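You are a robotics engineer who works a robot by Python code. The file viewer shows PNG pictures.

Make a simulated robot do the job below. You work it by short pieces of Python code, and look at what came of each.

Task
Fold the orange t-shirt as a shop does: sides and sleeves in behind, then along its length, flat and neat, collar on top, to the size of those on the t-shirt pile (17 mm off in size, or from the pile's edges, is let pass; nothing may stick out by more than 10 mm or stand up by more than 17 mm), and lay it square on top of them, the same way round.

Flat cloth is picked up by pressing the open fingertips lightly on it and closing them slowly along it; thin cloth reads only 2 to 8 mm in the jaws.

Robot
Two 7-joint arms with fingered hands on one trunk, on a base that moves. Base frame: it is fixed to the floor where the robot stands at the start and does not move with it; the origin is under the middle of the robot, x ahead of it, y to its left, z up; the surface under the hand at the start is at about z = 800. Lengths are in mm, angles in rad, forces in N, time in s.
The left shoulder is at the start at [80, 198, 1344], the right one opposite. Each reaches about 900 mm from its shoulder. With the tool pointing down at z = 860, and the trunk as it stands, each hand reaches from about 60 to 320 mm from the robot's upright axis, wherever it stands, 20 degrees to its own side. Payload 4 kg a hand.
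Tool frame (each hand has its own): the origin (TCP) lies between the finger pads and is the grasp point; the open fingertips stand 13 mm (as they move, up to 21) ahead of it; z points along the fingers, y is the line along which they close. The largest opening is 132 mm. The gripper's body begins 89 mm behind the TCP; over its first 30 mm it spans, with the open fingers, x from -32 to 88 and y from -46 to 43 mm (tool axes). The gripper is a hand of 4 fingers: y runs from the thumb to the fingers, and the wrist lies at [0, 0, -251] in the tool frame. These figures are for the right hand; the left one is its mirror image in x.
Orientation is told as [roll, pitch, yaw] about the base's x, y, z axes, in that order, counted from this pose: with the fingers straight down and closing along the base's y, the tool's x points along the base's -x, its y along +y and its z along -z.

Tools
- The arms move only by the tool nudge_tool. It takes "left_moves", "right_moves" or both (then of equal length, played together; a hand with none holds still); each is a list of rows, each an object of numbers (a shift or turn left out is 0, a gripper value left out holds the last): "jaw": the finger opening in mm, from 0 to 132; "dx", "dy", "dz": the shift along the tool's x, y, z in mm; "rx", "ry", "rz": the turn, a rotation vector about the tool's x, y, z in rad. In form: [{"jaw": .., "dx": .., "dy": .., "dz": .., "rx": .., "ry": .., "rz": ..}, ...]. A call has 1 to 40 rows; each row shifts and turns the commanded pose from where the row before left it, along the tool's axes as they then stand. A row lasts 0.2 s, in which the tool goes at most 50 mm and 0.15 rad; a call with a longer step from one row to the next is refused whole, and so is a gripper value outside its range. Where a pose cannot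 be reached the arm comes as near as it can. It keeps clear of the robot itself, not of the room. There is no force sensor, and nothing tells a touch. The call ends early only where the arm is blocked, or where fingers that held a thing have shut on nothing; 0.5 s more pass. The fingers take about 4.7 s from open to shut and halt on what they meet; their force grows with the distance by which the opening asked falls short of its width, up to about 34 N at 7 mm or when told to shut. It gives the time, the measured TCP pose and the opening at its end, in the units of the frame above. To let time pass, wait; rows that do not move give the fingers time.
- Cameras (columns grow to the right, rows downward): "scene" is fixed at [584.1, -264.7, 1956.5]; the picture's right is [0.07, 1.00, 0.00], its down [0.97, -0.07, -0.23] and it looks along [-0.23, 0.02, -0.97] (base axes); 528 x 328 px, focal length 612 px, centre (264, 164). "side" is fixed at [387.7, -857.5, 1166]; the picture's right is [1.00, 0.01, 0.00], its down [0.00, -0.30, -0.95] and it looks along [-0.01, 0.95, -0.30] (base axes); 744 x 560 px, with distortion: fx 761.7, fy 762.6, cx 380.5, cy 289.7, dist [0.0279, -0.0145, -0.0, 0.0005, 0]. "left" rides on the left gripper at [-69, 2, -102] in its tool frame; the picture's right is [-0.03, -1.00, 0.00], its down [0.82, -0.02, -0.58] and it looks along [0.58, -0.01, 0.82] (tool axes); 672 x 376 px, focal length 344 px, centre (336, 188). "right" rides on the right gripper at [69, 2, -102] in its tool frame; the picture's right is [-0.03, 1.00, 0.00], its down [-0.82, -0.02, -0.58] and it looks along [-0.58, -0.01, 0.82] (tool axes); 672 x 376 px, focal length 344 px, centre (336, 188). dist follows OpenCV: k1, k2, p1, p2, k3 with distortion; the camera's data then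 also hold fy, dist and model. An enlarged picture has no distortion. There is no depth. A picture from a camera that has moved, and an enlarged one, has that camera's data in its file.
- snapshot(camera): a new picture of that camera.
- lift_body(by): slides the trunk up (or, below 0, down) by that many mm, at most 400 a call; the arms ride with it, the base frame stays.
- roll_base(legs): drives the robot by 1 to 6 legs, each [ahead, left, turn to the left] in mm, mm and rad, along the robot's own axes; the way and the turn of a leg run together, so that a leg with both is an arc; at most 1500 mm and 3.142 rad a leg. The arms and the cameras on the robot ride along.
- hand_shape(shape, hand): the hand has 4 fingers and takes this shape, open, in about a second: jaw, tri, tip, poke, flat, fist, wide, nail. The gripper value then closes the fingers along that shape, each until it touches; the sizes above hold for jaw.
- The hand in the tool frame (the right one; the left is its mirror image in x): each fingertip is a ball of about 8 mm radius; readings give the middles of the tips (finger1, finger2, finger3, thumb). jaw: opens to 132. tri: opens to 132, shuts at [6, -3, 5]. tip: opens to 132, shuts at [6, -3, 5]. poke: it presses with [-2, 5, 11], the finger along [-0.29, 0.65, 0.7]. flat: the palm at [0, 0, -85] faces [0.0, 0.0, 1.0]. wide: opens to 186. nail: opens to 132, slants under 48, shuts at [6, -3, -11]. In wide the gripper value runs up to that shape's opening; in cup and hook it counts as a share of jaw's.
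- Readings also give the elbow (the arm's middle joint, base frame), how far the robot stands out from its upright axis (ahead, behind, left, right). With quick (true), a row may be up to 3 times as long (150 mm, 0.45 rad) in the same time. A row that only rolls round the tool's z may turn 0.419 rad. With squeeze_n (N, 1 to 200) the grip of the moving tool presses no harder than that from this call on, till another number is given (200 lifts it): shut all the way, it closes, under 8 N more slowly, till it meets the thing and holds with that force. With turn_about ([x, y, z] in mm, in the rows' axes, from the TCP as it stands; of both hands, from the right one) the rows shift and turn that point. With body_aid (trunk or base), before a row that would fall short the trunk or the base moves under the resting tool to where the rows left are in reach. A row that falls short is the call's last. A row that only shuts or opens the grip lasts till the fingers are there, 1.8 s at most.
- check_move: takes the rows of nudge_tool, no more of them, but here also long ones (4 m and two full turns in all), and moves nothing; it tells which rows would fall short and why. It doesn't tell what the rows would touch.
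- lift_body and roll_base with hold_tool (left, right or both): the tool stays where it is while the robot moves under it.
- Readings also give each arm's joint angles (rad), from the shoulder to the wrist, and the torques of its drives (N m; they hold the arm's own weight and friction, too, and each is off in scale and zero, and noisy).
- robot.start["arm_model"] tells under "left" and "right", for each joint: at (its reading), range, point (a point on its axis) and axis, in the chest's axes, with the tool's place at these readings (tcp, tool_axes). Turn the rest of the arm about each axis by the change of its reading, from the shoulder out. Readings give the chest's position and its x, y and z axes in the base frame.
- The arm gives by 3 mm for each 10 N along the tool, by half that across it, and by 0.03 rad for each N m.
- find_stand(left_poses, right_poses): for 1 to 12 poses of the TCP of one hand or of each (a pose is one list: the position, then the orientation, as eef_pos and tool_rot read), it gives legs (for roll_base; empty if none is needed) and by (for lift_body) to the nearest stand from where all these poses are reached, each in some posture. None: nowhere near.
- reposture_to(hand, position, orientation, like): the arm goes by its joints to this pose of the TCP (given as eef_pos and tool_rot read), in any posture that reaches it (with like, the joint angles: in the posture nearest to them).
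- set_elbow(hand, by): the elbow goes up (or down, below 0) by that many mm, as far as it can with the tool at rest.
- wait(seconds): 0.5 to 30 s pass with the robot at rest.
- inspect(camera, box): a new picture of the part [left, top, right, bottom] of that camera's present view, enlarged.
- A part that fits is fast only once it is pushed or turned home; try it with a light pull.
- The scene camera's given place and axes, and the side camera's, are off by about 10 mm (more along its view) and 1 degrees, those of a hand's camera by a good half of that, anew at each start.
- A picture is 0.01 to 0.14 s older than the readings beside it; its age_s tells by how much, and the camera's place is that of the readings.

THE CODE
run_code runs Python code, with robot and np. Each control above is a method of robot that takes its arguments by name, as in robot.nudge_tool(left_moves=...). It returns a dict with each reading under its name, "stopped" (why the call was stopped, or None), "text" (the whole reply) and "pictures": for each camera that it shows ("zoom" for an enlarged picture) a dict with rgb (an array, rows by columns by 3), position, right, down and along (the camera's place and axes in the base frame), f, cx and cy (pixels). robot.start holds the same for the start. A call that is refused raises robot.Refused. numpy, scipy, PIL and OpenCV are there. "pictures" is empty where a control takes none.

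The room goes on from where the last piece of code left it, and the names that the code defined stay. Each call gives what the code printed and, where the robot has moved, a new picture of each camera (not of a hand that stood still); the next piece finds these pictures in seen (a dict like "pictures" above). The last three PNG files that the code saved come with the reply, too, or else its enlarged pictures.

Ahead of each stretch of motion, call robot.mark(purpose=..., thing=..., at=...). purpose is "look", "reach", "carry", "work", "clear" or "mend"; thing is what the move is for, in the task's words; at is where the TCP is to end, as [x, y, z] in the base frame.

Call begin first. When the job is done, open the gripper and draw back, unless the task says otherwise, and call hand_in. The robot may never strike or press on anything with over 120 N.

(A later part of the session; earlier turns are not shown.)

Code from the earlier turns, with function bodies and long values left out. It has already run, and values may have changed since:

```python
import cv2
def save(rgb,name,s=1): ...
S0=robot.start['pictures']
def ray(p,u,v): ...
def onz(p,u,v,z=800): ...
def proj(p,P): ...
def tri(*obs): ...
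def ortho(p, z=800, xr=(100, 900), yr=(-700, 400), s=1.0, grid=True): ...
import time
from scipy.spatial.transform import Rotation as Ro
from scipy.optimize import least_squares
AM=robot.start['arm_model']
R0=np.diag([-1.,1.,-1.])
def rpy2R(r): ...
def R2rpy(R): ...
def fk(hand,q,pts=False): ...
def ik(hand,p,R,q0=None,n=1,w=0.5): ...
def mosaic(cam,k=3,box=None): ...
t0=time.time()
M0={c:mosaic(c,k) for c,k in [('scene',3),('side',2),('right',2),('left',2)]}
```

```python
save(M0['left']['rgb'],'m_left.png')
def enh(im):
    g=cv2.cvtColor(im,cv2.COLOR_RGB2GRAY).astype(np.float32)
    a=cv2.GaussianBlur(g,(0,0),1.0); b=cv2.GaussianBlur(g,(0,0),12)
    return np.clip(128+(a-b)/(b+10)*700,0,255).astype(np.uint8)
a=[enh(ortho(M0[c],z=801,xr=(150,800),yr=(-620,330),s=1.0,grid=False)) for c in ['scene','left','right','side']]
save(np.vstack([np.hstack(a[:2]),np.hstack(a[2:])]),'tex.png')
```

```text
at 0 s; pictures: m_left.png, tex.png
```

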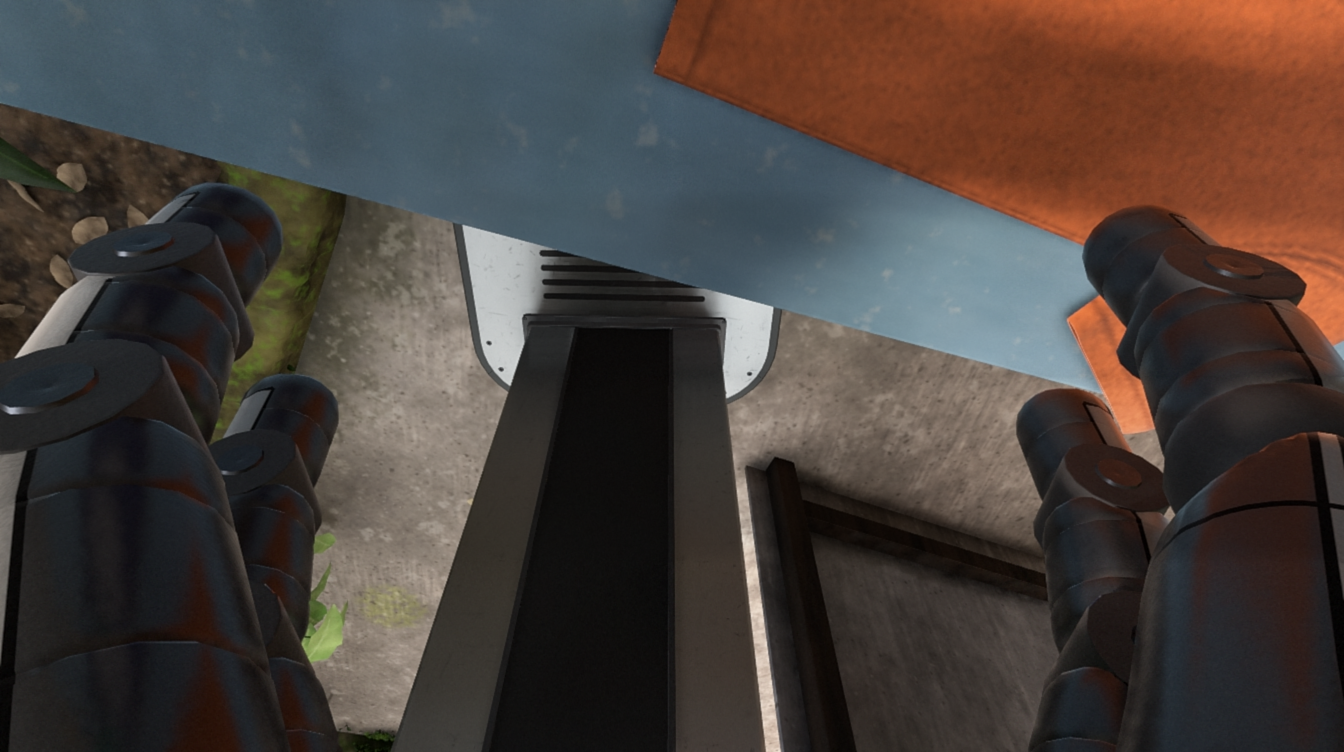

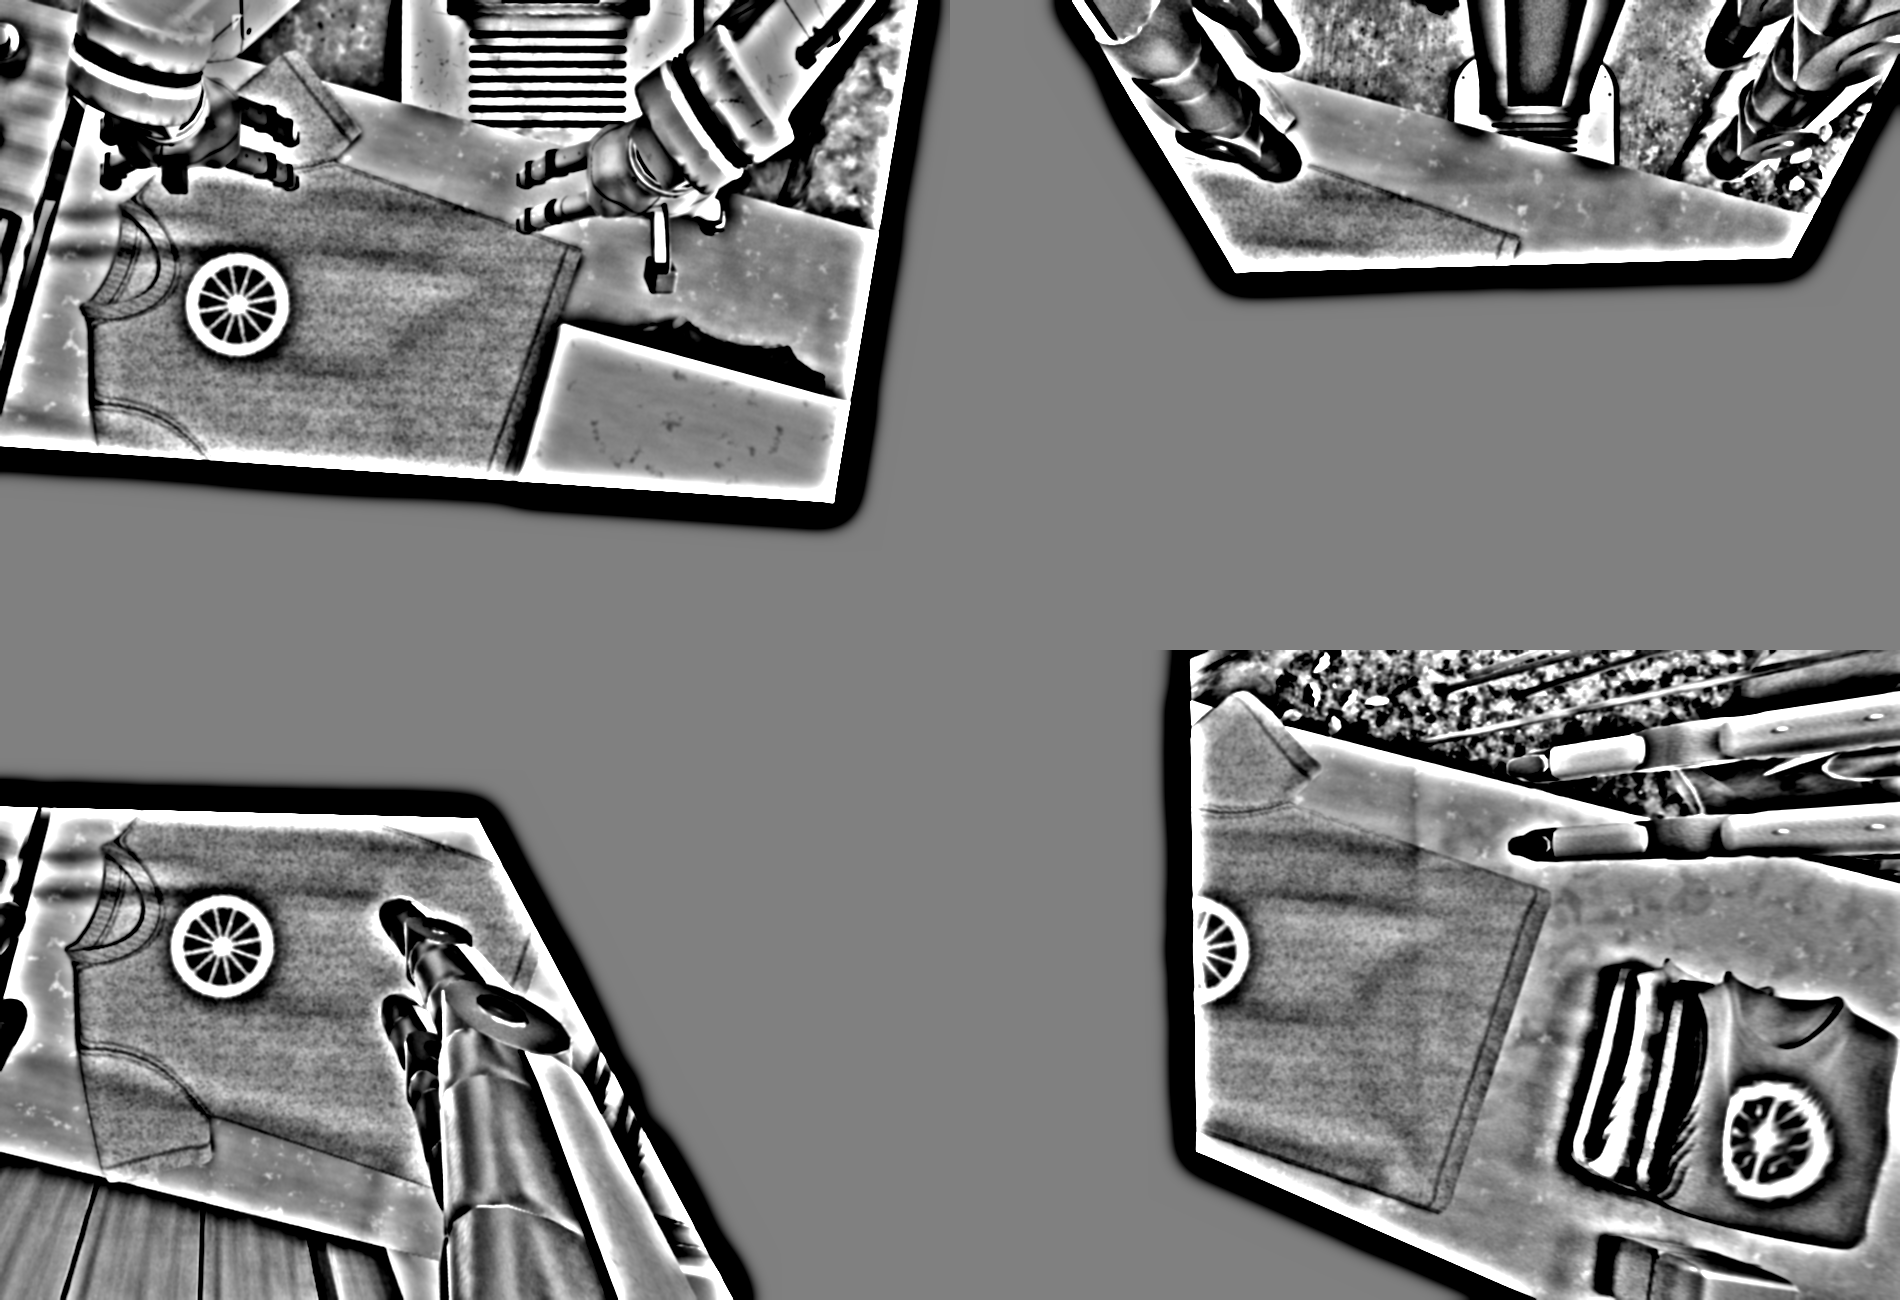

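```python
ST=dict(robot.start)
def pose(hand,st=None):
    st=ST if st is None else st
    return np.array(st[hand+'_eef_pos'],float), rpy2R(st[hand+'_tool_rot'])
def tips(hand,st=None):
    st=ST if st is None else st
    p,R=pose(hand,st); return p+np.array(st[hand+'_fingertips'])@R.T
def drawtips(p,hands,st=None,im=None):
    im=p['rgb'].copy() if im is None else im
    for h in hands:
        for T in tips(h,st):
            uv,zc=proj(p,T)
            if zc<10: continue
            d=T-p['position']; d/=np.linalg.norm(d); a=np.cross(d,[0.3,0.2,1]); a/=np.linalg.norm(a); b=np.cross(d,a)
            C=T+8*(np.outer(np.cos(np.linspace(0,6.3,40)),a)+np.outer(np.sin(np.linspace(0,6.3,40)),b))
            cv2.polylines(im,[(proj(p,C)[0]*16-8).astype(np.int32)],True,(0,255,0),1,cv2.LINE_AA,4)
    return im
save(np.vstack([drawtips(M0['right'],['right']),drawtips(M0['left'],['left'])]),'a.png')
save(drawtips(M0['scene'],['right','left'])[380:640,320:1400],'b.png',1.5)
save(drawtips(M0['side'],['right','left'])[330:800,480:900],'c.png',2)
```

```text
at 0 s; pictures: a.png, b.png, c.png
```

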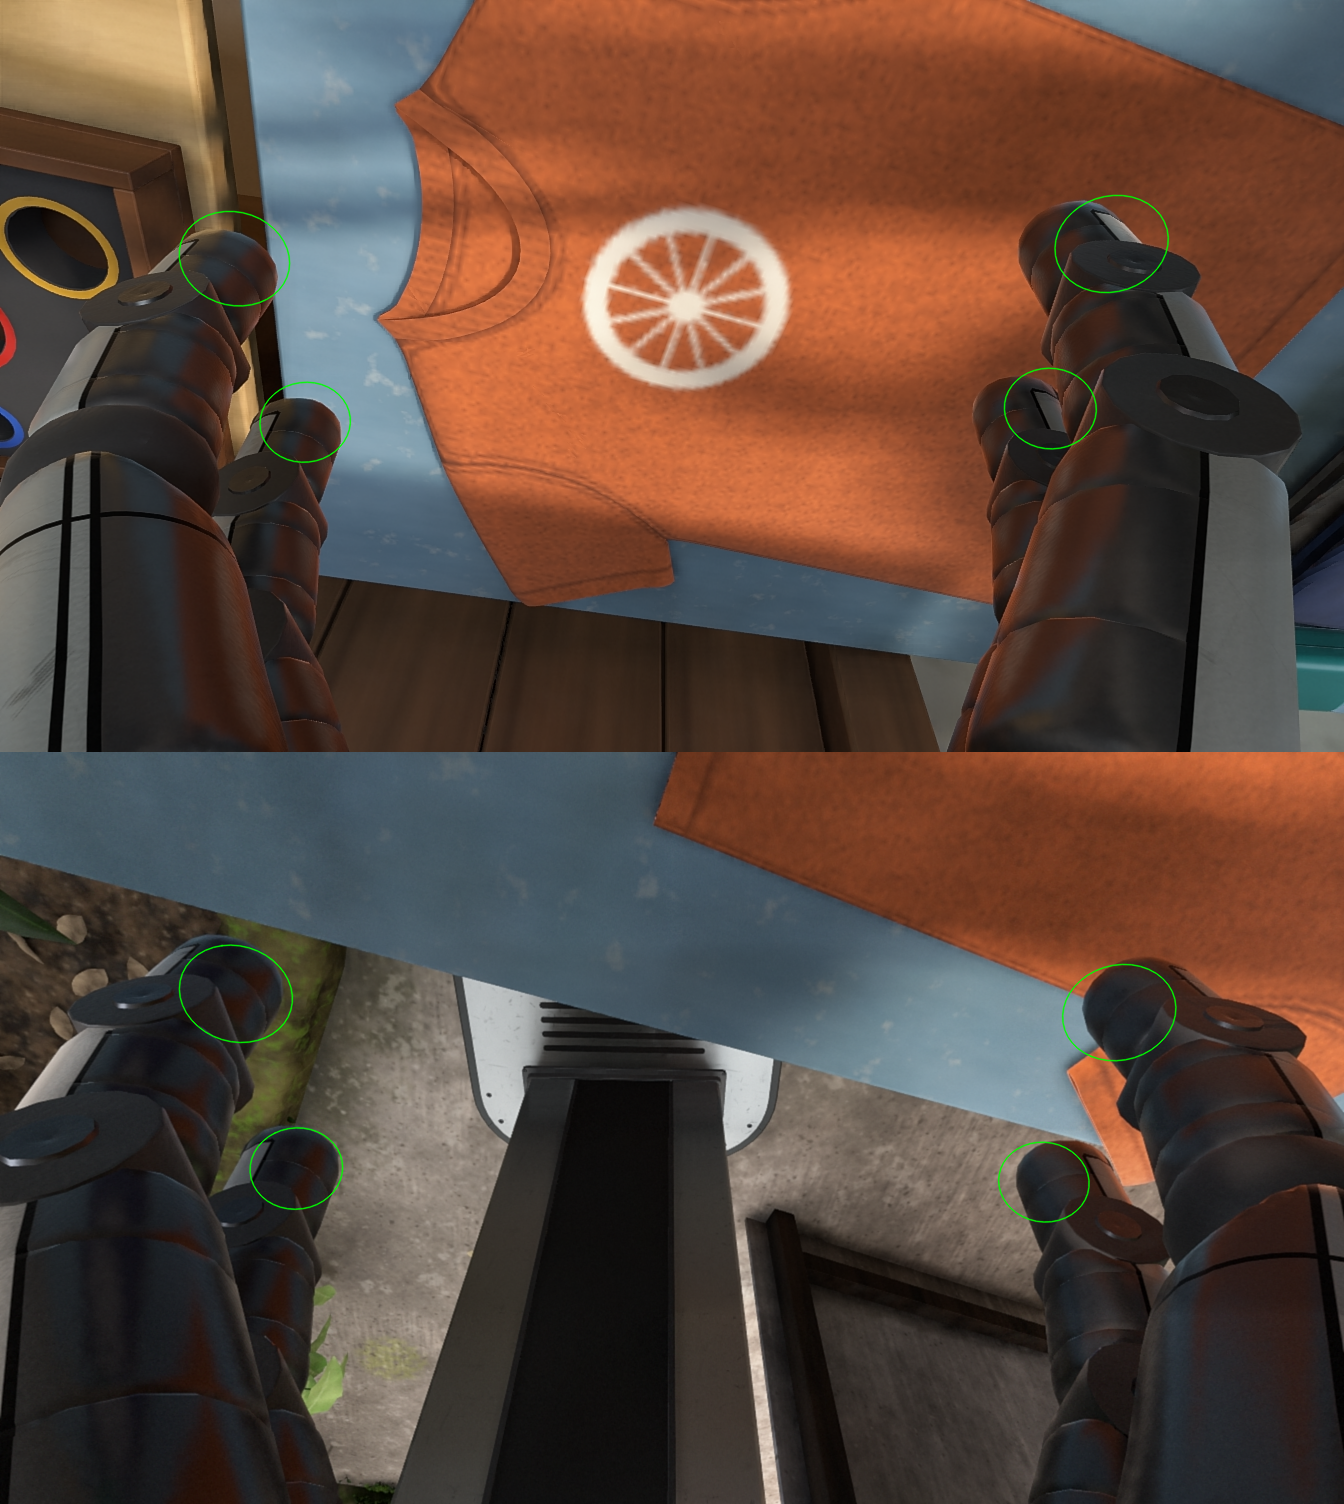

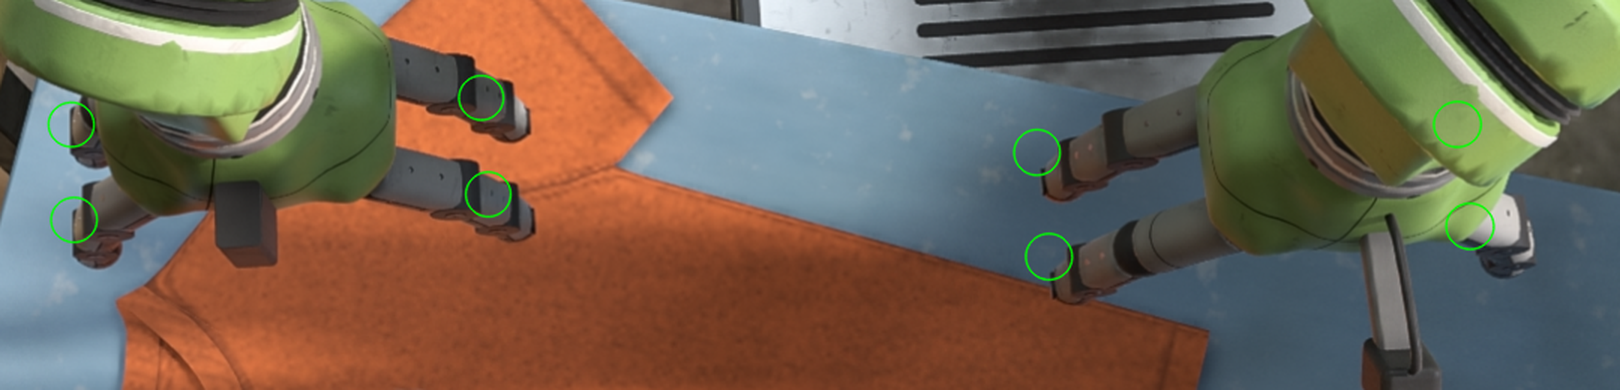

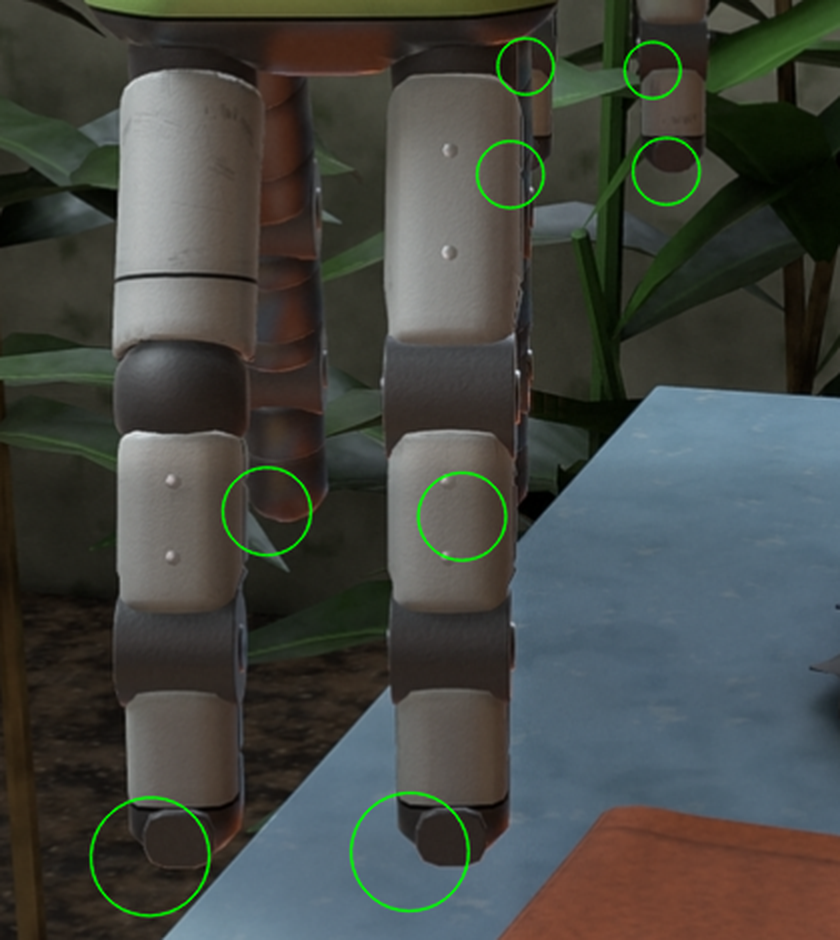

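```python
CAL={c:np.zeros(6) for c in ['scene','side','left','right']}
def cal(p,c=None,v=None):
    c=p.get('cam') if c is None else c
    v=CAL[c] if v is None else v
    A=np.array([p['right'],p['down'],p['along']],float).T
    u_,_,vt=np.linalg.svd(A); A=u_@vt
    B=A@Ro.from_rotvec(v[3:]).as_matrix()
    q=dict(p); q['position']=np.array(p['position'])+A@v[:3]; q['right'],q['down'],q['along']=B.T
    return q
def projs(p,P): return proj(p,P)[0]
def rays(p,uv):
    d=np.array(p['along'])+np.outer((uv[:,0]-p['cx'])/p['f'],p['right'])+np.outer((uv[:,1]-p['cy'])/p['f'],p['down'])
    return d/np.linalg.norm(d,axis=1)[:,None]
def onzs(p,uv,z):
    d=rays(p,np.asarray(uv,float)); return p['position']+d*((z-p['position'][2])/d[:,2])[:,None]
def orange(im):
    im=im.astype(float); return (im[...,0]>1.45*im[...,1])&(im[...,0]>1.8*im[...,2])&(im[...,0]>55)
def blue(im):
    im=im.astype(float); return (im[...,2]>1.2*im[...,0])&(im[...,1]>1.15*im[...,0])&(im[...,1]>55)
def match(pa,pb,z=802,xr=(150,800),yr=(-620,330),step=20,h=16,sr=30,thr=0.6):
    A=ortho(cal(pa),z,xr,yr,1.0,False); B=ortho(cal(pb),z,xr,yr,1.0,False)
    def e(im):
        g=cv2.cvtColor(im,cv2.COLOR_RGB2GRAY).astype(np.float32); b=cv2.GaussianBlur(g,(0,0),5)
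        return (cv2.GaussianBlur(g,(0,0),1.0)-b)/(b+10)
    ea,eb=e(A),e(B); oa,ba=orange(A),blue(A); out=[]
    for r in range(h+sr,A.shape[0]-h-sr,step):
        for c in range(h+sr,A.shape[1]-h-sr,step):
            w=(slice(r-h-4,r+h+5),slice(c-h-4,c+h+5))
            if oa[w].mean()>0.99: k=1
            elif ba[w].mean()>0.99: k=0
            else: continue
            T=ea[r-h:r+h+1,c-h:c+h+1]; S=eb[r-h-sr:r+h+sr+1,c-h-sr:c+h+sr+1]
            m=cv2.matchTemplate(S,T,cv2.TM_CCOEFF_NORMED); _,mx,_,(j,i)=cv2.minMaxLoc(m)
            if mx<thr or i in(0,2*sr) or j in (0,2*sr): continue
            m2=m.copy(); m2[max(0,i-4):i+5,max(0,j-4):j+5]=-1
            if m2.max()>0.8*mx: continue
            di=0.5*(m[i-1,j]-m[i+1,j])/(m[i-1,j]-2*mx+m[i+1,j]); dj=0.5*(m[i,j-1]-m[i,j+1])/(m[i,j-1]-2*mx+m[i,j+1])
            Pa=np.array([xr[0]+r,yr[0]+c,z]); Pb=Pa+[i+di-sr,j+dj-sr,0]
            out.append(np.r_[projs(cal(pa),Pa),projs(cal(pb),Pb),k])
    return np.array(out).reshape(-1,5)
def nomt(hand,pts,st=None):
    p,R=pose(hand,st); return p+np.array(pts,float)@R.T
TIPOBS=[(M0['right'],nomt('right',[[18,-74,5],[-18,-74,5],[18,74,5],[-18,74,5]]),np.array([[221,277],[295,438],[1075,250],[1019,416]]),3.0),
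 (M0['left'],nomt('left',[[-18,74,5],[18,74,5],[-18,-74,5],[18,-74,5]]),np.array([[227,232],[292,413],[1139,253],[1062,428]]),3.0),
 (M0['scene'],np.vstack([nomt('right',[[18,74,5],[-18,74,5],[18,-74,5],[-18,-74,5]]),nomt('left',[[18,-74,5],[-18,-74,5],[-18,74,5]])]),np.array([[508,118],[512,218],[92,145],[97,245],[1066,178],[1077,281],[1503,254]])/1.5+[320,380],2.5),
 (M0['side'],np.vstack([nomt('right',[[18,-74,5],[-18,-74,5],[18,74,5]]),nomt('left',[[-18,-74,5]])]),np.array([[185,812],[454,810],[283,478],[672,140]])/2+[480,330],2.5)]
CAMS=['scene','side','left','right']
ZT=[800.,803.]
def bundle(MT):
    def f(x):
        V={c:x[6*i:6*i+6] for i,c in enumerate(CAMS)}; r=[]
        for c in CAMS:
            s=1 if c in('scene','side') else 0.55
            r+=[V[c][:3]/(8*s),V[c][3:]/(0.015*s)]
        for p,P,uv,sg in TIPOBS: r.append(((projs(cal(p,v=V[p['cam']]),P)-uv)/sg).ravel())
        for pa,pb,m in MT:
            if not len(m): continue
            z=np.where(m[:,4]>0,x[25],x[24])
            d=onzs(cal(pa,v=V[pa['cam']]),m[:,:2],z)-onzs(cal(pb,v=V[pb['cam']]),m[:,2:4],z)
            r.append(d[:,:2].ravel()/1.0)
        r.append([(x[24]-800)/5,(x[25]-x[24]-3)/3])
        return np.concatenate(r)
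    x0=np.r_[np.concatenate([CAL[c] for c in CAMS]),ZT]
    r=least_squares(f,x0,loss='soft_l1',x_scale=np.r_[np.tile([1,1,1,.002,.002,.002],4),1,1])
    for i,c in enumerate(CAMS): CAL[c]=r.x[6*i:6*i+6]; print(c,CAL[c][:3].round(1),np.degrees(CAL[c][3:]).round(2))
    ZT[:]=r.x[24:]; print('z',np.round(ZT,1),'median res',np.median(np.abs(r.fun)).round(2))
    for p,P,uv,sg in TIPOBS: print(p['cam'],(projs(cal(p),P)-uv).round(0).tolist())
prs=[('scene','right'),('scene','left'),('scene','side'),('right','side'),('left','side')]
for it in range(2):
    MT0=[(M0[a],M0[b],match(M0[a],M0[b],z=ZT[1],sr=30 if it==0 else 8)) for a,b in prs]
    print([len(m[2]) for m in MT0]); bundle(MT0)
```

```text
[118, 47, 163, 85, 26]
scene [3.6 3.  8.3] [ 0.67 -0.75 -0.18]
side [-6.4  3.1 -1. ] [-0.34  0.26  0.42]
left [-1.9  1.8  4.8] [0.41 0.27 0.31]
right [ 4.  -2.3 -3.3] [-0.3   0.27  0.63]
z [801.3 805.4] median res 0.1
right [[-0.0, 1.0], [-2.0, -2.0], [-3.0, 0.0], [-1.0, -3.0]]
left [[-3.0, 3.0], [-2.0, -1.0], [1.0, 0.0], [1.0, -3.0]]
scene [[-0.0, 1.0], [0.0, -0.0], [2.0, 0.0], [-0.0, -1.0], [1.0, 0.0], [0.0, -1.0], [2.0, -1.0]]
side [[1.0, -1.0], [-2.0, -0.0], [2.0, 1.0], [-0.0, 1.0]]
[127, 33, 143, 94, 22]
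scene [2.1 1.5 6.6] [ 0.6  -0.66 -0.23]
side [-6.   3.3 -2. ] [-0.35  0.22  0.42]
left [-1.7  1.9  4.5] [0.43 0.16 0.23]
right [ 3.8 -2.3 -3.4] [-0.25  0.29  0.58]
z [800.7 804.5] median res 0.07
right [[1.0, 1.0], [-1.0, -3.0], [-3.0, 1.0], [-1.0, -3.0]]
left [[-1.0, 3.0], [-0.0, -1.0], [0.0, 1.0], [0.0, -3.0]]
scene [[0.0, 1.0], [0.0, -0.0], [3.0, 0.0], [0.0, -1.0], [1.0, 1.0], [-0.0, -0.0], [1.0, 0.0]]
side [[1.0, -3.0], [-3.0, -2.0], [2.0, 0.0], [-0.0, 0.0]]
at 0 s; pictures: none, as the robot has not moved
```

```python
C0={c:cal(M0[c]) for c in M0}
E=[onz(C0['left'],u,v,800.5) for u,v in [(0,103),(345,194),(780,309),(1090,385)]]+[onz(C0['scene'],u,v,800.5) for u,v in [(575,350),(810,394),(1340,497),(1580,543)]]+[onz(C0['side'],u,v,800.5) for u,v in [(808,523),(500,864),(280,1116)]]
E=np.array(E); print(E.round(1))
a,b=np.polyfit(E[:,1],E[:,0],1); print(a,b,np.degrees(np.arctan(a)),(E[:,0]-a*E[:,1]-b).round(1))
TH=-np.arctan(a)
Wd=np.array([np.cos(TH),np.sin(TH),0]); Ud=np.array([-np.sin(TH),np.cos(TH),0]); O=np.array([b,0,0]); Zd=np.array([0,0,1.])
RT=np.array([Wd,Ud,Zd]).T
def T2B(p): return O+np.asarray(p,float)@RT.T
def B2T(p): return (np.asarray(p,float)-O)@RT
def ont(p,u,v,z=804): return B2T(onz(p,u,v,z)).round(1)
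def ortT(p,z=804,wr=(-60,560),ur=(-640,460),s=1.0,grid=50):
    ws=np.arange(wr[0],wr[1],1/s); us=np.arange(ur[0],ur[1],1/s)
    U,W=np.meshgrid(us,ws); P=T2B(np.stack([W,U,np.full_like(W,z)],-1))
    uv,zc=proj(p,P); uv[zc<1]=-100
    im=cv2.remap(np.asarray(p['rgb']).astype(np.uint8),uv[...,0].astype(np.float32)-0.5,uv[...,1].astype(np.float32)-0.5,cv2.INTER_CUBIC)
    return gridT(im,wr,ur,s,grid) if grid else im
def gridT(im,wr,ur,s,grid):
    ov=im.copy()
    gw=range(int(np.ceil(wr[0]/grid)*grid),int(wr[1]),grid); gu=range(int(np.ceil(ur[0]/grid)*grid),int(ur[1]),grid)
    for x in gw: r=int(round((x-wr[0])*s)); cv2.line(ov,(0,r),(im.shape[1],r),(255,255,255),1)
    for y in gu: c=int(round((y-ur[0])*s)); cv2.line(ov,(c,0),(c,im.shape[0]),(255,255,255),1)
    im=cv2.addWeighted(ov,0.3,im,0.7,0)
    for x in gw: cv2.putText(im,str(x),(2,int((x-wr[0])*s)-2),0,0.42,(255,255,0),1)
    for y in gu: cv2.putText(im,str(y),(int((y-ur[0])*s)+2,12),0,0.42,(255,255,0),1)
    return im
for n,c,u,v in [('neck near','right',395,106),('neck far','right',377,319),('neck near','scene',398,580),('neck far','scene',340,746),('neck mid','right',421,205),('wheel','scene',590,723),('shoulder seam far','right',444,465),('sleeve far top','right',524,607),('sleeve far low','right',675,584),('armpit far','right',669,539),('armpit near','scene',731,492),('sleeve near low','scene',768,445),('sleeve near top','scene',657,331),('hem near','scene',1126,601),('hem near','left',654,70),('hem far','side',1401,816)]:
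    print(n,ont(C0[c],u,v))
for n,c,u,v in [('table left near','side',808,523),('table left far','side',1424,566),('far edge','right',320,575),('far edge','right',970,660),('right edge','right',243,0),('right edge','right',285,395),('right edge','scene',198,980)]:
    print(n,ont(C0[c],u,v,800.5))
for n,o in [('shelf corner',((C0['scene'],1106,721),(C0['side'],1039,17))),('navy neck right',((C0['scene'],1309,703),(C0['side'],898,633))),('navy neck left',((C0['scene'],1472,731),(C0['side'],920,586))),('grey neck right',((C0['scene'],1295,695),(C0['side'],885,664))),('navy shoulder left',((C0['scene'],1535,774),(C0['side'],962,563))),('navy shoulder right',((C0['scene'],1244,732),(C0['side'],929,649)))]:
    X,e=tri(*o); print(n,B2T(X).round(1),np.round(e,1))
save(ortT(C0['scene'],s=1.3),'a.png'); save(ortT(C0['right'],s=1.3),'b.png'); save(ortT(C0['side'],s=1.3),'c.png')
print('robot',B2T([0,0,0]).round(0))
```

```text
[[ 366.   239.1  800.5]
 [ 327.9   96.7  800.5]
 [ 270.  -118.5  800.5]
 [ 224.4 -302.   800.5]
 [ 196.1 -393.8  800.5]
 [ 236.2 -241.5  800.5]
 [ 326.9   93.7  800.5]
 [ 366.6  241.9  800.5]
 [ 411.6  406.4  800.5]
 [ 247.5 -196.6  800.5]
 [ 198.4 -387.4  800.5]]
0.2678541468016789 302.0024723775202 14.994918959481184 [-0.  -0.1 -0.3  3.3 -0.4 -1.1 -0.2 -0.2  0.7 -1.9  0.1]
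neck near [ 172.7 -482.8  804. ]
neck far [ 279.4 -491.2  804. ]
neck near [ 172.5 -482.9  804. ]
neck far [ 281.8 -492.1  804. ]
neck mid [ 213.9 -471.3  804. ]
wheel [ 236.9 -342.5  804. ]
shoulder seam far [ 372.2 -454.4  804. ]
sleeve far top [ 495.5 -394.5  804. ]
sleeve far low [ 448.6 -297.7  804. ]
armpit far [ 405.7 -311.9  804. ]
armpit near [  74.4 -286.9  804. ]
sleeve near low [  39.  -269.9  804. ]
sleeve near top [ -22.7 -357.2  804. ]
hem near [ 94.6 -27.3 804. ]
hem near [ 95.4 -26.7 804. ]
hem far [426.9 -45.5 804. ]
table left near [7.000e-01 4.209e+02 8.005e+02]
table left far [496.1 420.6 800.5]
far edge [ 495.1 -531.6  800.5]
far edge [493.  -54.  800.5]
right edge [ 146.9 -540.8  800.5]
right edge [ 342.3 -541.4  800.5]
right edge [ 435.7 -541.4  800.5]
shelf corner [ 228.   -79.2 1190. ] [0.8 0.8]
navy neck right [140.6  88.1 830.2] [0. 0.]
navy neck left [137.8 187.1 829.5] [0.1 0.1]
grey neck right [133.6  83.8 810. ] [0.2 0.2]
navy shoulder left [159.3 224.5 836.9] [1.9 1.9]
navy shoulder right [166.6  50.8 835.4] [0.1 0.1]
robot [-292.  -78.    0.]
at 0 s; pictures: a.png, b.png, c.png
```

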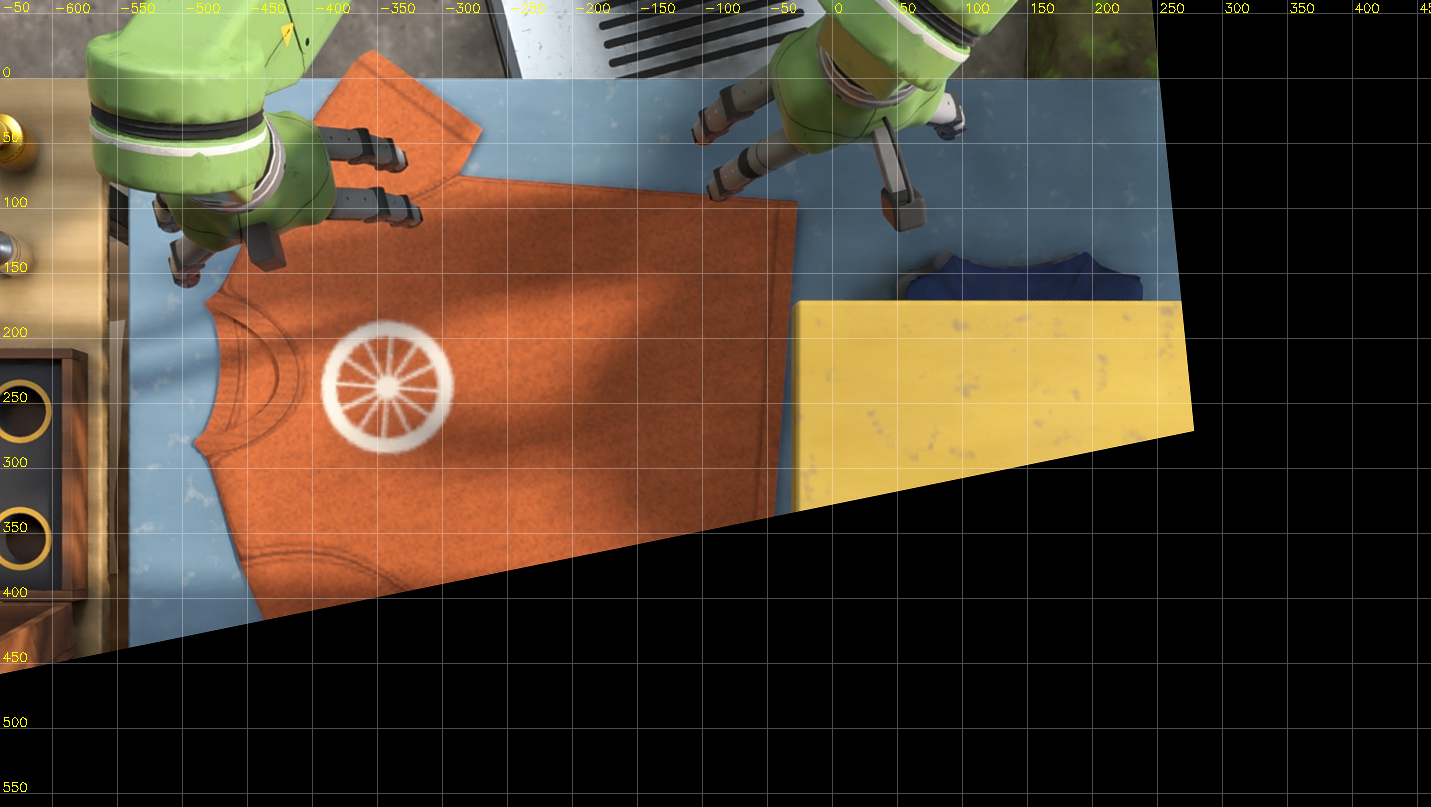

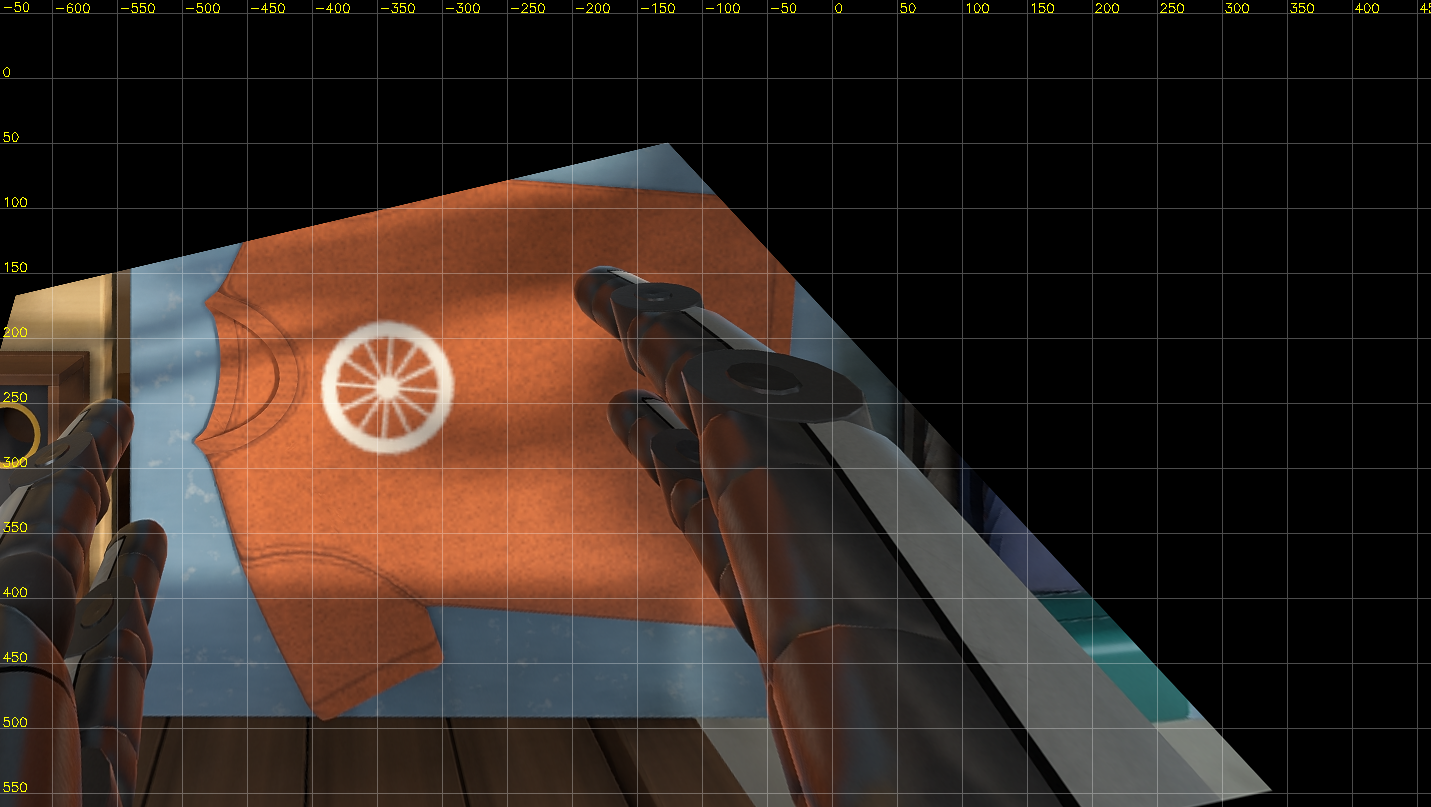

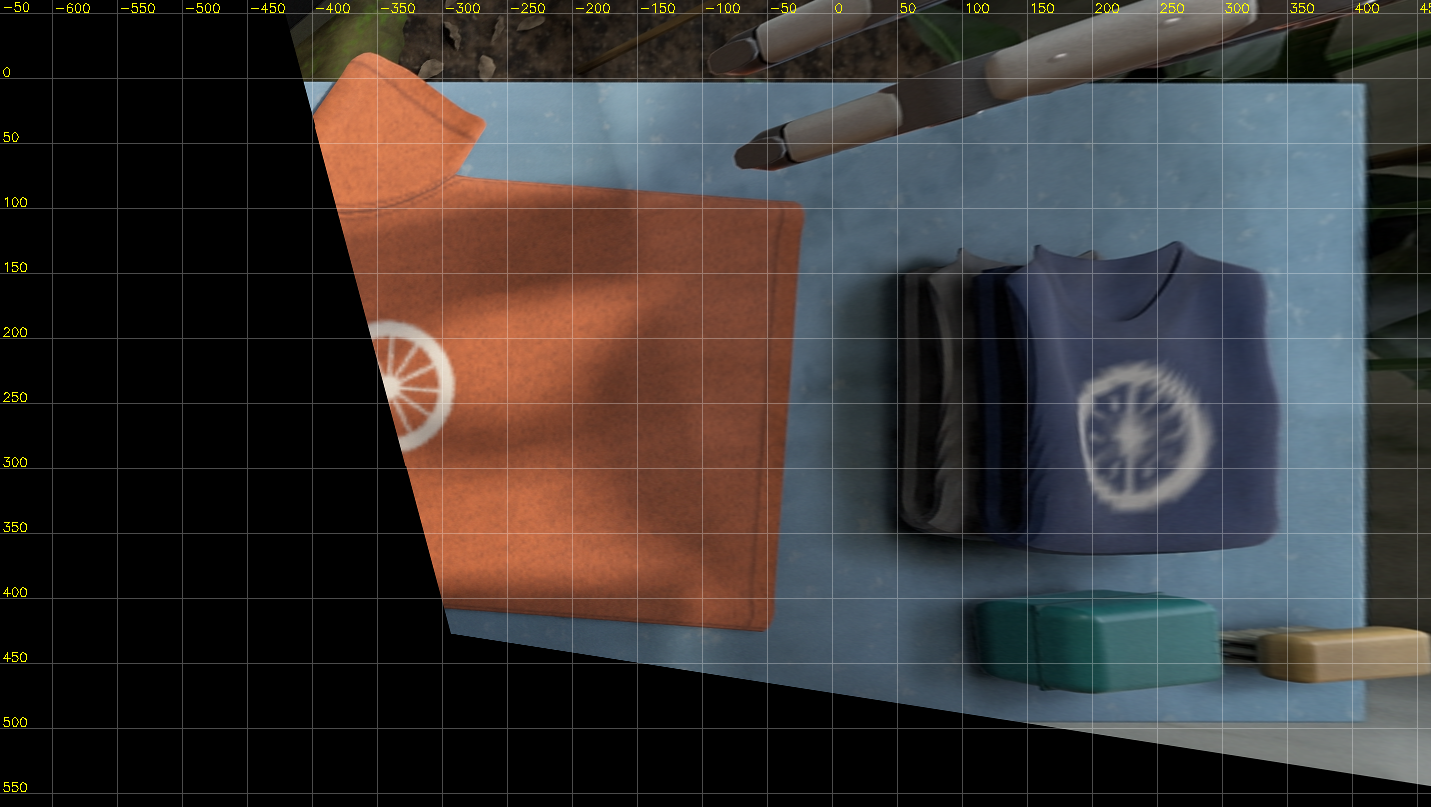

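```python
def Rz(a): return Ro.from_rotvec([0,0,a]).as_matrix()
def orient(yaw,tilt=0.,tdir=0.):
    """base yaw of the straight-down tool; then the fingers are tilted by tilt toward the base heading tdir"""
    ax=np.array([np.sin(tdir),-np.cos(tdir),0])
    return Ro.from_rotvec(ax*tilt).as_matrix()@Rz(yaw)@R0
def rows_from(p,R,seq):
    rows=[]
    for s in seq:
        q,Q=s[0],s[1]
        d=R.T@(np.asarray(q,float)-p); r=Ro.from_matrix(R.T@Q).as_rotvec()
        row=dict(dx=float(d[0]),dy=float(d[1]),dz=float(d[2]),rx=float(r[0]),ry=float(r[1]),rz=float(r[2]))
        if len(s)>2 and s[2] is not None: row['jaw']=float(s[2])
        rows.append(row); p,R=np.asarray(q,float),Q
    return rows
def chk(L=None,Rr=None):
    kw={}
    if L: kw['left_moves']=rows_from(*pose('left'),L)
    if Rr: kw['right_moves']=rows_from(*pose('right'),Rr)
    return robot.check_move(**kw)
D=np.radians
r=chk([([400,150,900],orient(D(90)))],[([400,-220,900],orient(D(90)))]); print(r['text'], r.keys())
for off in [0,-110]:
  for z in [1165-87,1165]:
    for tilt in [20,35,50]:
        out=[]
        for x in [300,340,380,420,460,500]:
            L=[([500,185+off,900],orient(D(90))),([x,185+off,z],orient(D(90),D(tilt)))]
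            Rr=[([500,-185+off,900],orient(D(90))),([x,-185+off,z],orient(D(90),D(tilt)))]
            t=chk(L,Rr)['text']; out.append((x,'ok' if t.startswith('every') else 'no'))
        print(off,z,tilt,out)
print(t)
```

```text
every row is in reach
left fingertips at the last pose, as now bent (base frame): [[325.0, 169.0, 896.0], [325.0, 133.0, 896.0], [473.0, 133.0, 896.0], [473.0, 169.0, 896.0]]
right fingertips at the last pose, as now bent (base frame): [[325.0, -237.0, 896.0], [325.0, -201.0, 896.0], [473.0, -201.0, 896.0], [473.0, -237.0, 896.0]] dict_keys(['stopped', 'text', 'every row is in reach', 'left fingertips at the last pose, as now bent (base frame)', 'right fingertips at the last pose, as now bent (base frame)', 'pictures'])
0 1078 20 [(300, 'ok'), (340, 'ok'), (380, 'ok'), (420, 'ok'), (460, 'ok'), (500, 'ok')]
0 1078 35 [(300, 'no'), (340, 'ok'), (380, 'ok'), (420, 'ok'), (460, 'ok'), (500, 'ok')]
0 1078 50 [(300, 'no'), (340, 'no'), (380, 'ok'), (420, 'ok'), (460, 'ok'), (500, 'ok')]
0 1165 20 [(300, 'no'), (340, 'no'), (380, 'no'), (420, 'no'), (460, 'no'), (500, 'no')]
0 1165 35 [(300, 'no'), (340, 'no'), (380, 'ok'), (420, 'ok'), (460, 'ok'), (500, 'ok')]
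0 1165 50 [(300, 'no'), (340, 'no'), (380, 'ok'), (420, 'ok'), (460, 'ok'), (500, 'ok')]
-110 1078 20 [(300, 'no'), (340, 'no'), (380, 'no'), (420, 'no'), (460, 'ok'), (500, 'ok')]
-110 1078 35 [(300, 'no'), (340, 'no'), (380, 'no'), (420, 'ok'), (460, 'ok'), (500, 'ok')]
-110 1078 50 [(300, 'no'), (340, 'no'), (380, 'no'), (420, 'no'), (460, 'ok'), (500, 'ok')]
-110 1165 20 [(300, 'no'), (340, 'no'), (380, 'no'), (420, 'no'), (460, 'no'), (500, 'no')]
-110 1165 35 [(300, 'no'), (340, 'no'), (380, 'no'), (420, 'ok'), (460, 'ok'), (500, 'ok')]
-110 1165 50 [(300, 'no'), (340, 'no'), (380, 'no'), (420, 'ok'), (460, 'ok'), (500, 'ok')]
every row is in reach
left fingertips at the last pose, as now bent (base frame): [[455.0, 94.0, 1106.0], [455.0, 58.0, 1106.0], [550.0, 58.0, 1219.0], [550.0, 94.0, 1219.0]]
right fingertips at the last pose, as now bent (base frame): [[455.0, -312.0, 1106.0], [455.0, -276.0, 1106.0], [550.0, -276.0, 1220.0], [550.0, -312.0, 1220.0]]
at 0 s; pictures: scene, side
```

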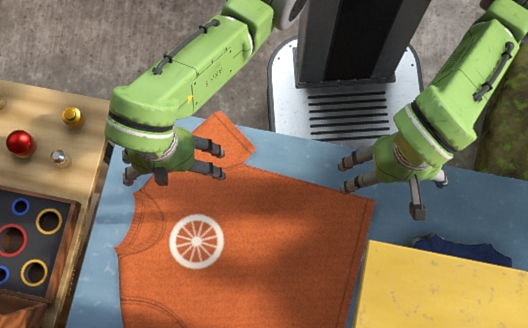

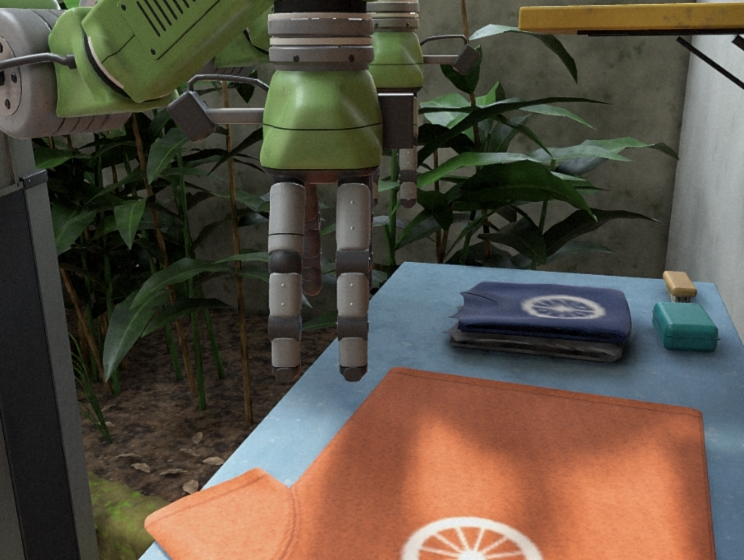

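```python
pl,Rl=pose('left'); pr,Rr_=pose('right')
sh=np.array([120,320,0.])
print(chk([(pl+sh*t,Rl) for t in np.linspace(0.1,1,10)],[(pr+sh*t,Rr_) for t in np.linspace(0.1,1,10)])['text'])
for tz in [1344,1280,1240]:
    out=[]
    for x in [640,660,680,700]:
        dz=1344-tz
        t=chk([([500,185,900],orient(D(90))),([x,175,820+dz],orient(D(90)))],[([500,-185,900],orient(D(90))),([x,-195,820+dz],orient(D(90)))])['text']
        out.append((x,t.startswith('every')))
    print(tz,out)
print(t)
Nk=np.array([226.5,-487.2]); Hm=np.array([261,-36.5]); ad=(Hm-Nk)/np.linalg.norm(Hm-Nk); cd=np.array([ad[1],-ad[0]])
for a_ in (52,420):
    P=Nk+a_*ad-91*cd; print(a_,P.round(1),T2B([*P,804]).round(1))
# the other table's corner and what stands on it
for u,v in [(0,240),(330,300),(290,520),(215,345),(58,425)]: print(ont(C0['scene'],u,v,800))
X,e=tri((C0['scene'],245,610),(C0['right'],180,147)); print('box corner',B2T(X).round(0),e)
```

```text
right hand would fall short: row 1, 2, 3, 4, 5, 6, 7, 8, 9, 10 (row 1: the arm would meet the robot's body; short by 13.0 mm and 0.0 rad; no clear posture reaches the last pose from here; it does with the base 71.0 mm ahead and 71.0 to the left; it does with the tool turned by [0.192, 0.192, 0.0] rad about the base axes; with body_aid the robot looks for a place from which the rows are in reach)
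left fingertips at the last pose, as now bent (base frame): [[522.0, 335.0, 1017.0], [486.0, 335.0, 1017.0], [485.0, 187.0, 1018.0], [521.0, 187.0, 1018.0]]
right fingertips at the last pose, as now bent (base frame): [[446.0, -8.0, 994.0], [482.0, -8.0, 994.0], [482.0, -156.0, 994.0], [446.0, -156.0, 994.0]]
1344 [(640, True), (660, True), (680, False), (700, False)]
1280 [(640, True), (660, True), (680, True), (700, False)]
1240 [(640, True), (660, True), (680, True), (700, True)]
every row is in reach
left fingertips at the last pose, as now bent (base frame): [[625.0, 194.0, 920.0], [625.0, 158.0, 920.0], [773.0, 158.0, 920.0], [773.0, 194.0, 920.0]]
right fingertips at the last pose, as now bent (base frame): [[625.0, -212.0, 920.0], [625.0, -176.0, 920.0], [773.0, -176.0, 921.0], [773.0, -212.0, 921.0]]
52 [ 139.7 -428.4] [ 326.1 -450.   804. ]
420 [167.8 -61.5] [ 448.2 -102.8  804. ]
[-3.000e-01 -8.041e+02  8.000e+02]
[  -2.6 -575.5  800. ]
[ 147.6 -562.1  800. ]
[  42.7 -642.   800. ]
[ 115.9 -728.   800. ]
box corner [ 211. -573.  803.] [0.737766715580061, 0.737766715580065]
at 0 s; pictures: scene, side
```

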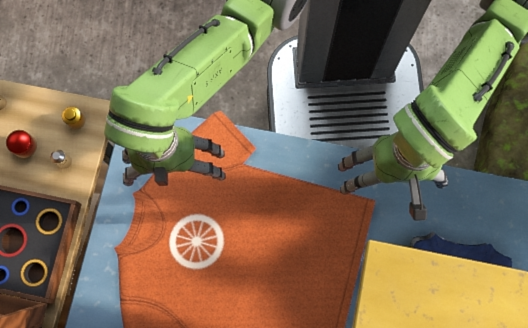

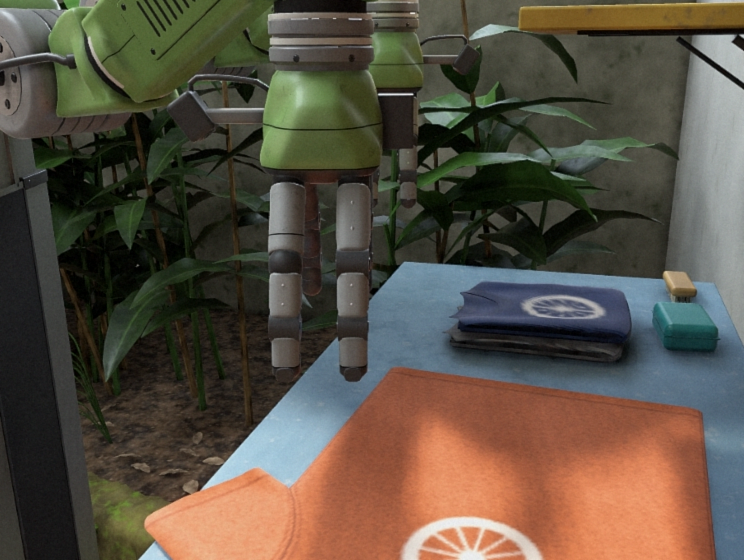

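```python
from scipy.interpolate import CubicSpline, PchipInterpolator
from scipy.spatial.transform import Slerp
CMD={h:pose(h) for h in ('left','right')}
LOG=[]
def upd(r):
    for k,v in r.items():
        if k not in('pictures','text'): ST[k]=v
    LOG.append(dict(ST))
    if r.get('stopped'): print('STOPPED',r['stopped'])
def show():
    for h in('left','right'):
        p,R=pose(h); print(h,'T',B2T(p).round(1),'err',(p-CMD[h][0]).round(1),'rot err',Ro.from_matrix(R@CMD[h][1].T).as_rotvec().round(3),'jaw',ST[h+'_grip_width'],'tipz',np.array(ST[h+'_fingertips'])[:,2],'low',(tips(h)[:,2]-8).round(1),'tq',ST[h+'_joint torques'])
    print('t',ST['t'],'base',ST['robot x, y, heading'],'chest',ST['chest position'])
def path(hand,wps,n,ease=True,start=None,knots=None):
    """wps: list of (p,R); a smooth path from the commanded pose through them in n rows"""
    p0,Q0=CMD[hand] if start is None else start
    P=np.array([p0]+[w[0] for w in wps],float); Rs=Ro.from_matrix([Q0]+[w[1] for w in wps])
    if knots is None:
        d=np.maximum(np.linalg.norm(np.diff(P,axis=0),axis=1),200*(Rs[:-1].inv()*Rs[1:]).magnitude())+1e-6
        s=np.r_[0,np.cumsum(d)]; s/=s[-1]
    else: s=np.array(knots,float)
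    t=np.arange(1,n+1)/n
    if ease: t=0.45*t+0.55*(3*t**2-2*t**3)
    t=np.clip(t,0,1)
    return list(zip(PchipInterpolator(s,P)(t),Slerp(s,Rs)(t).as_matrix()))
def jaws(seq,j):
    j=np.broadcast_to(np.array(j,dtype=object),(len(seq),)); return [(s[0],s[1],k) for s,k in zip(seq,j)]
def go(L=None,Rr=None,check=True,dry=False,**kw):
    a={}
    if L: a['left_moves']=rows_from(*CMD['left'],L)
    if Rr: a['right_moves']=rows_from(*CMD['right'],Rr)
    for k,rows in a.items():
        m=max(np.linalg.norm([r['dx'],r['dy'],r['dz']]) for r in rows); mr=max(np.linalg.norm([r['rx'],r['ry'],r['rz']]) for r in rows)
        if dry: print(k,len(rows),round(m,1),round(mr,3))
    if check or dry:
        t=robot.check_move(**a)['text']
        if dry or not t.startswith('every'):
            print(t.split('\nleft fingertips')[0].split('\nright fingertips')[0])
            if not dry: raise RuntimeError('not in reach')
            return None
    r=robot.nudge_tool(**a,**kw); upd(r)
    if L: CMD['left']=(np.array(L[-1][0],float),L[-1][1])
    if Rr: CMD['right']=(np.array(Rr[-1][0],float),Rr[-1][1])
    if r['stopped']: print(r['text'])
    return r
YAW1=TH+np.arctan2(cd[1],cd[0])+np.pi/2; print(np.degrees(YAW1))
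GR=Nk+52*ad-92*cd; GL=Nk+420*ad-92*cd
hL=T2B([GL[0]-22,GL[1],862]); hR=T2B([*GR,862])
L=jaws(path('left',[(T2B([115,-50,930]),orient(YAW1*0.6)),(hL,orient(YAW1))],14),52)
Rr=jaws(path('right',[(hR,orient(YAW1))],14),52)
go(L,Rr,dry=True)
sh=np.array([120,325,0.])
print(chk(L+[(hL+sh*t,orient(YAW1)) for t in np.linspace(0.1,1,10)],Rr+[(hR+sh*t,orient(YAW1)) for t in np.linspace(0.1,1,10)])['text'])
```

```text
70.62776341273144
left_moves 14 15.3 0.112
right_moves 14 13.2 0.112
every row is in reach
every row is in reach
left fingertips at the last pose, as now bent (base frame): [[481.0, 270.0, 858.0], [469.0, 236.0, 858.0], [608.0, 187.0, 858.0], [620.0, 221.0, 858.0]]
right fingertips at the last pose, as now bent (base frame): [[368.0, -117.0, 858.0], [380.0, -83.0, 858.0], [520.0, -132.0, 858.0], [508.0, -166.0, 858.0]]
at 0 s; pictures: scene, side
```

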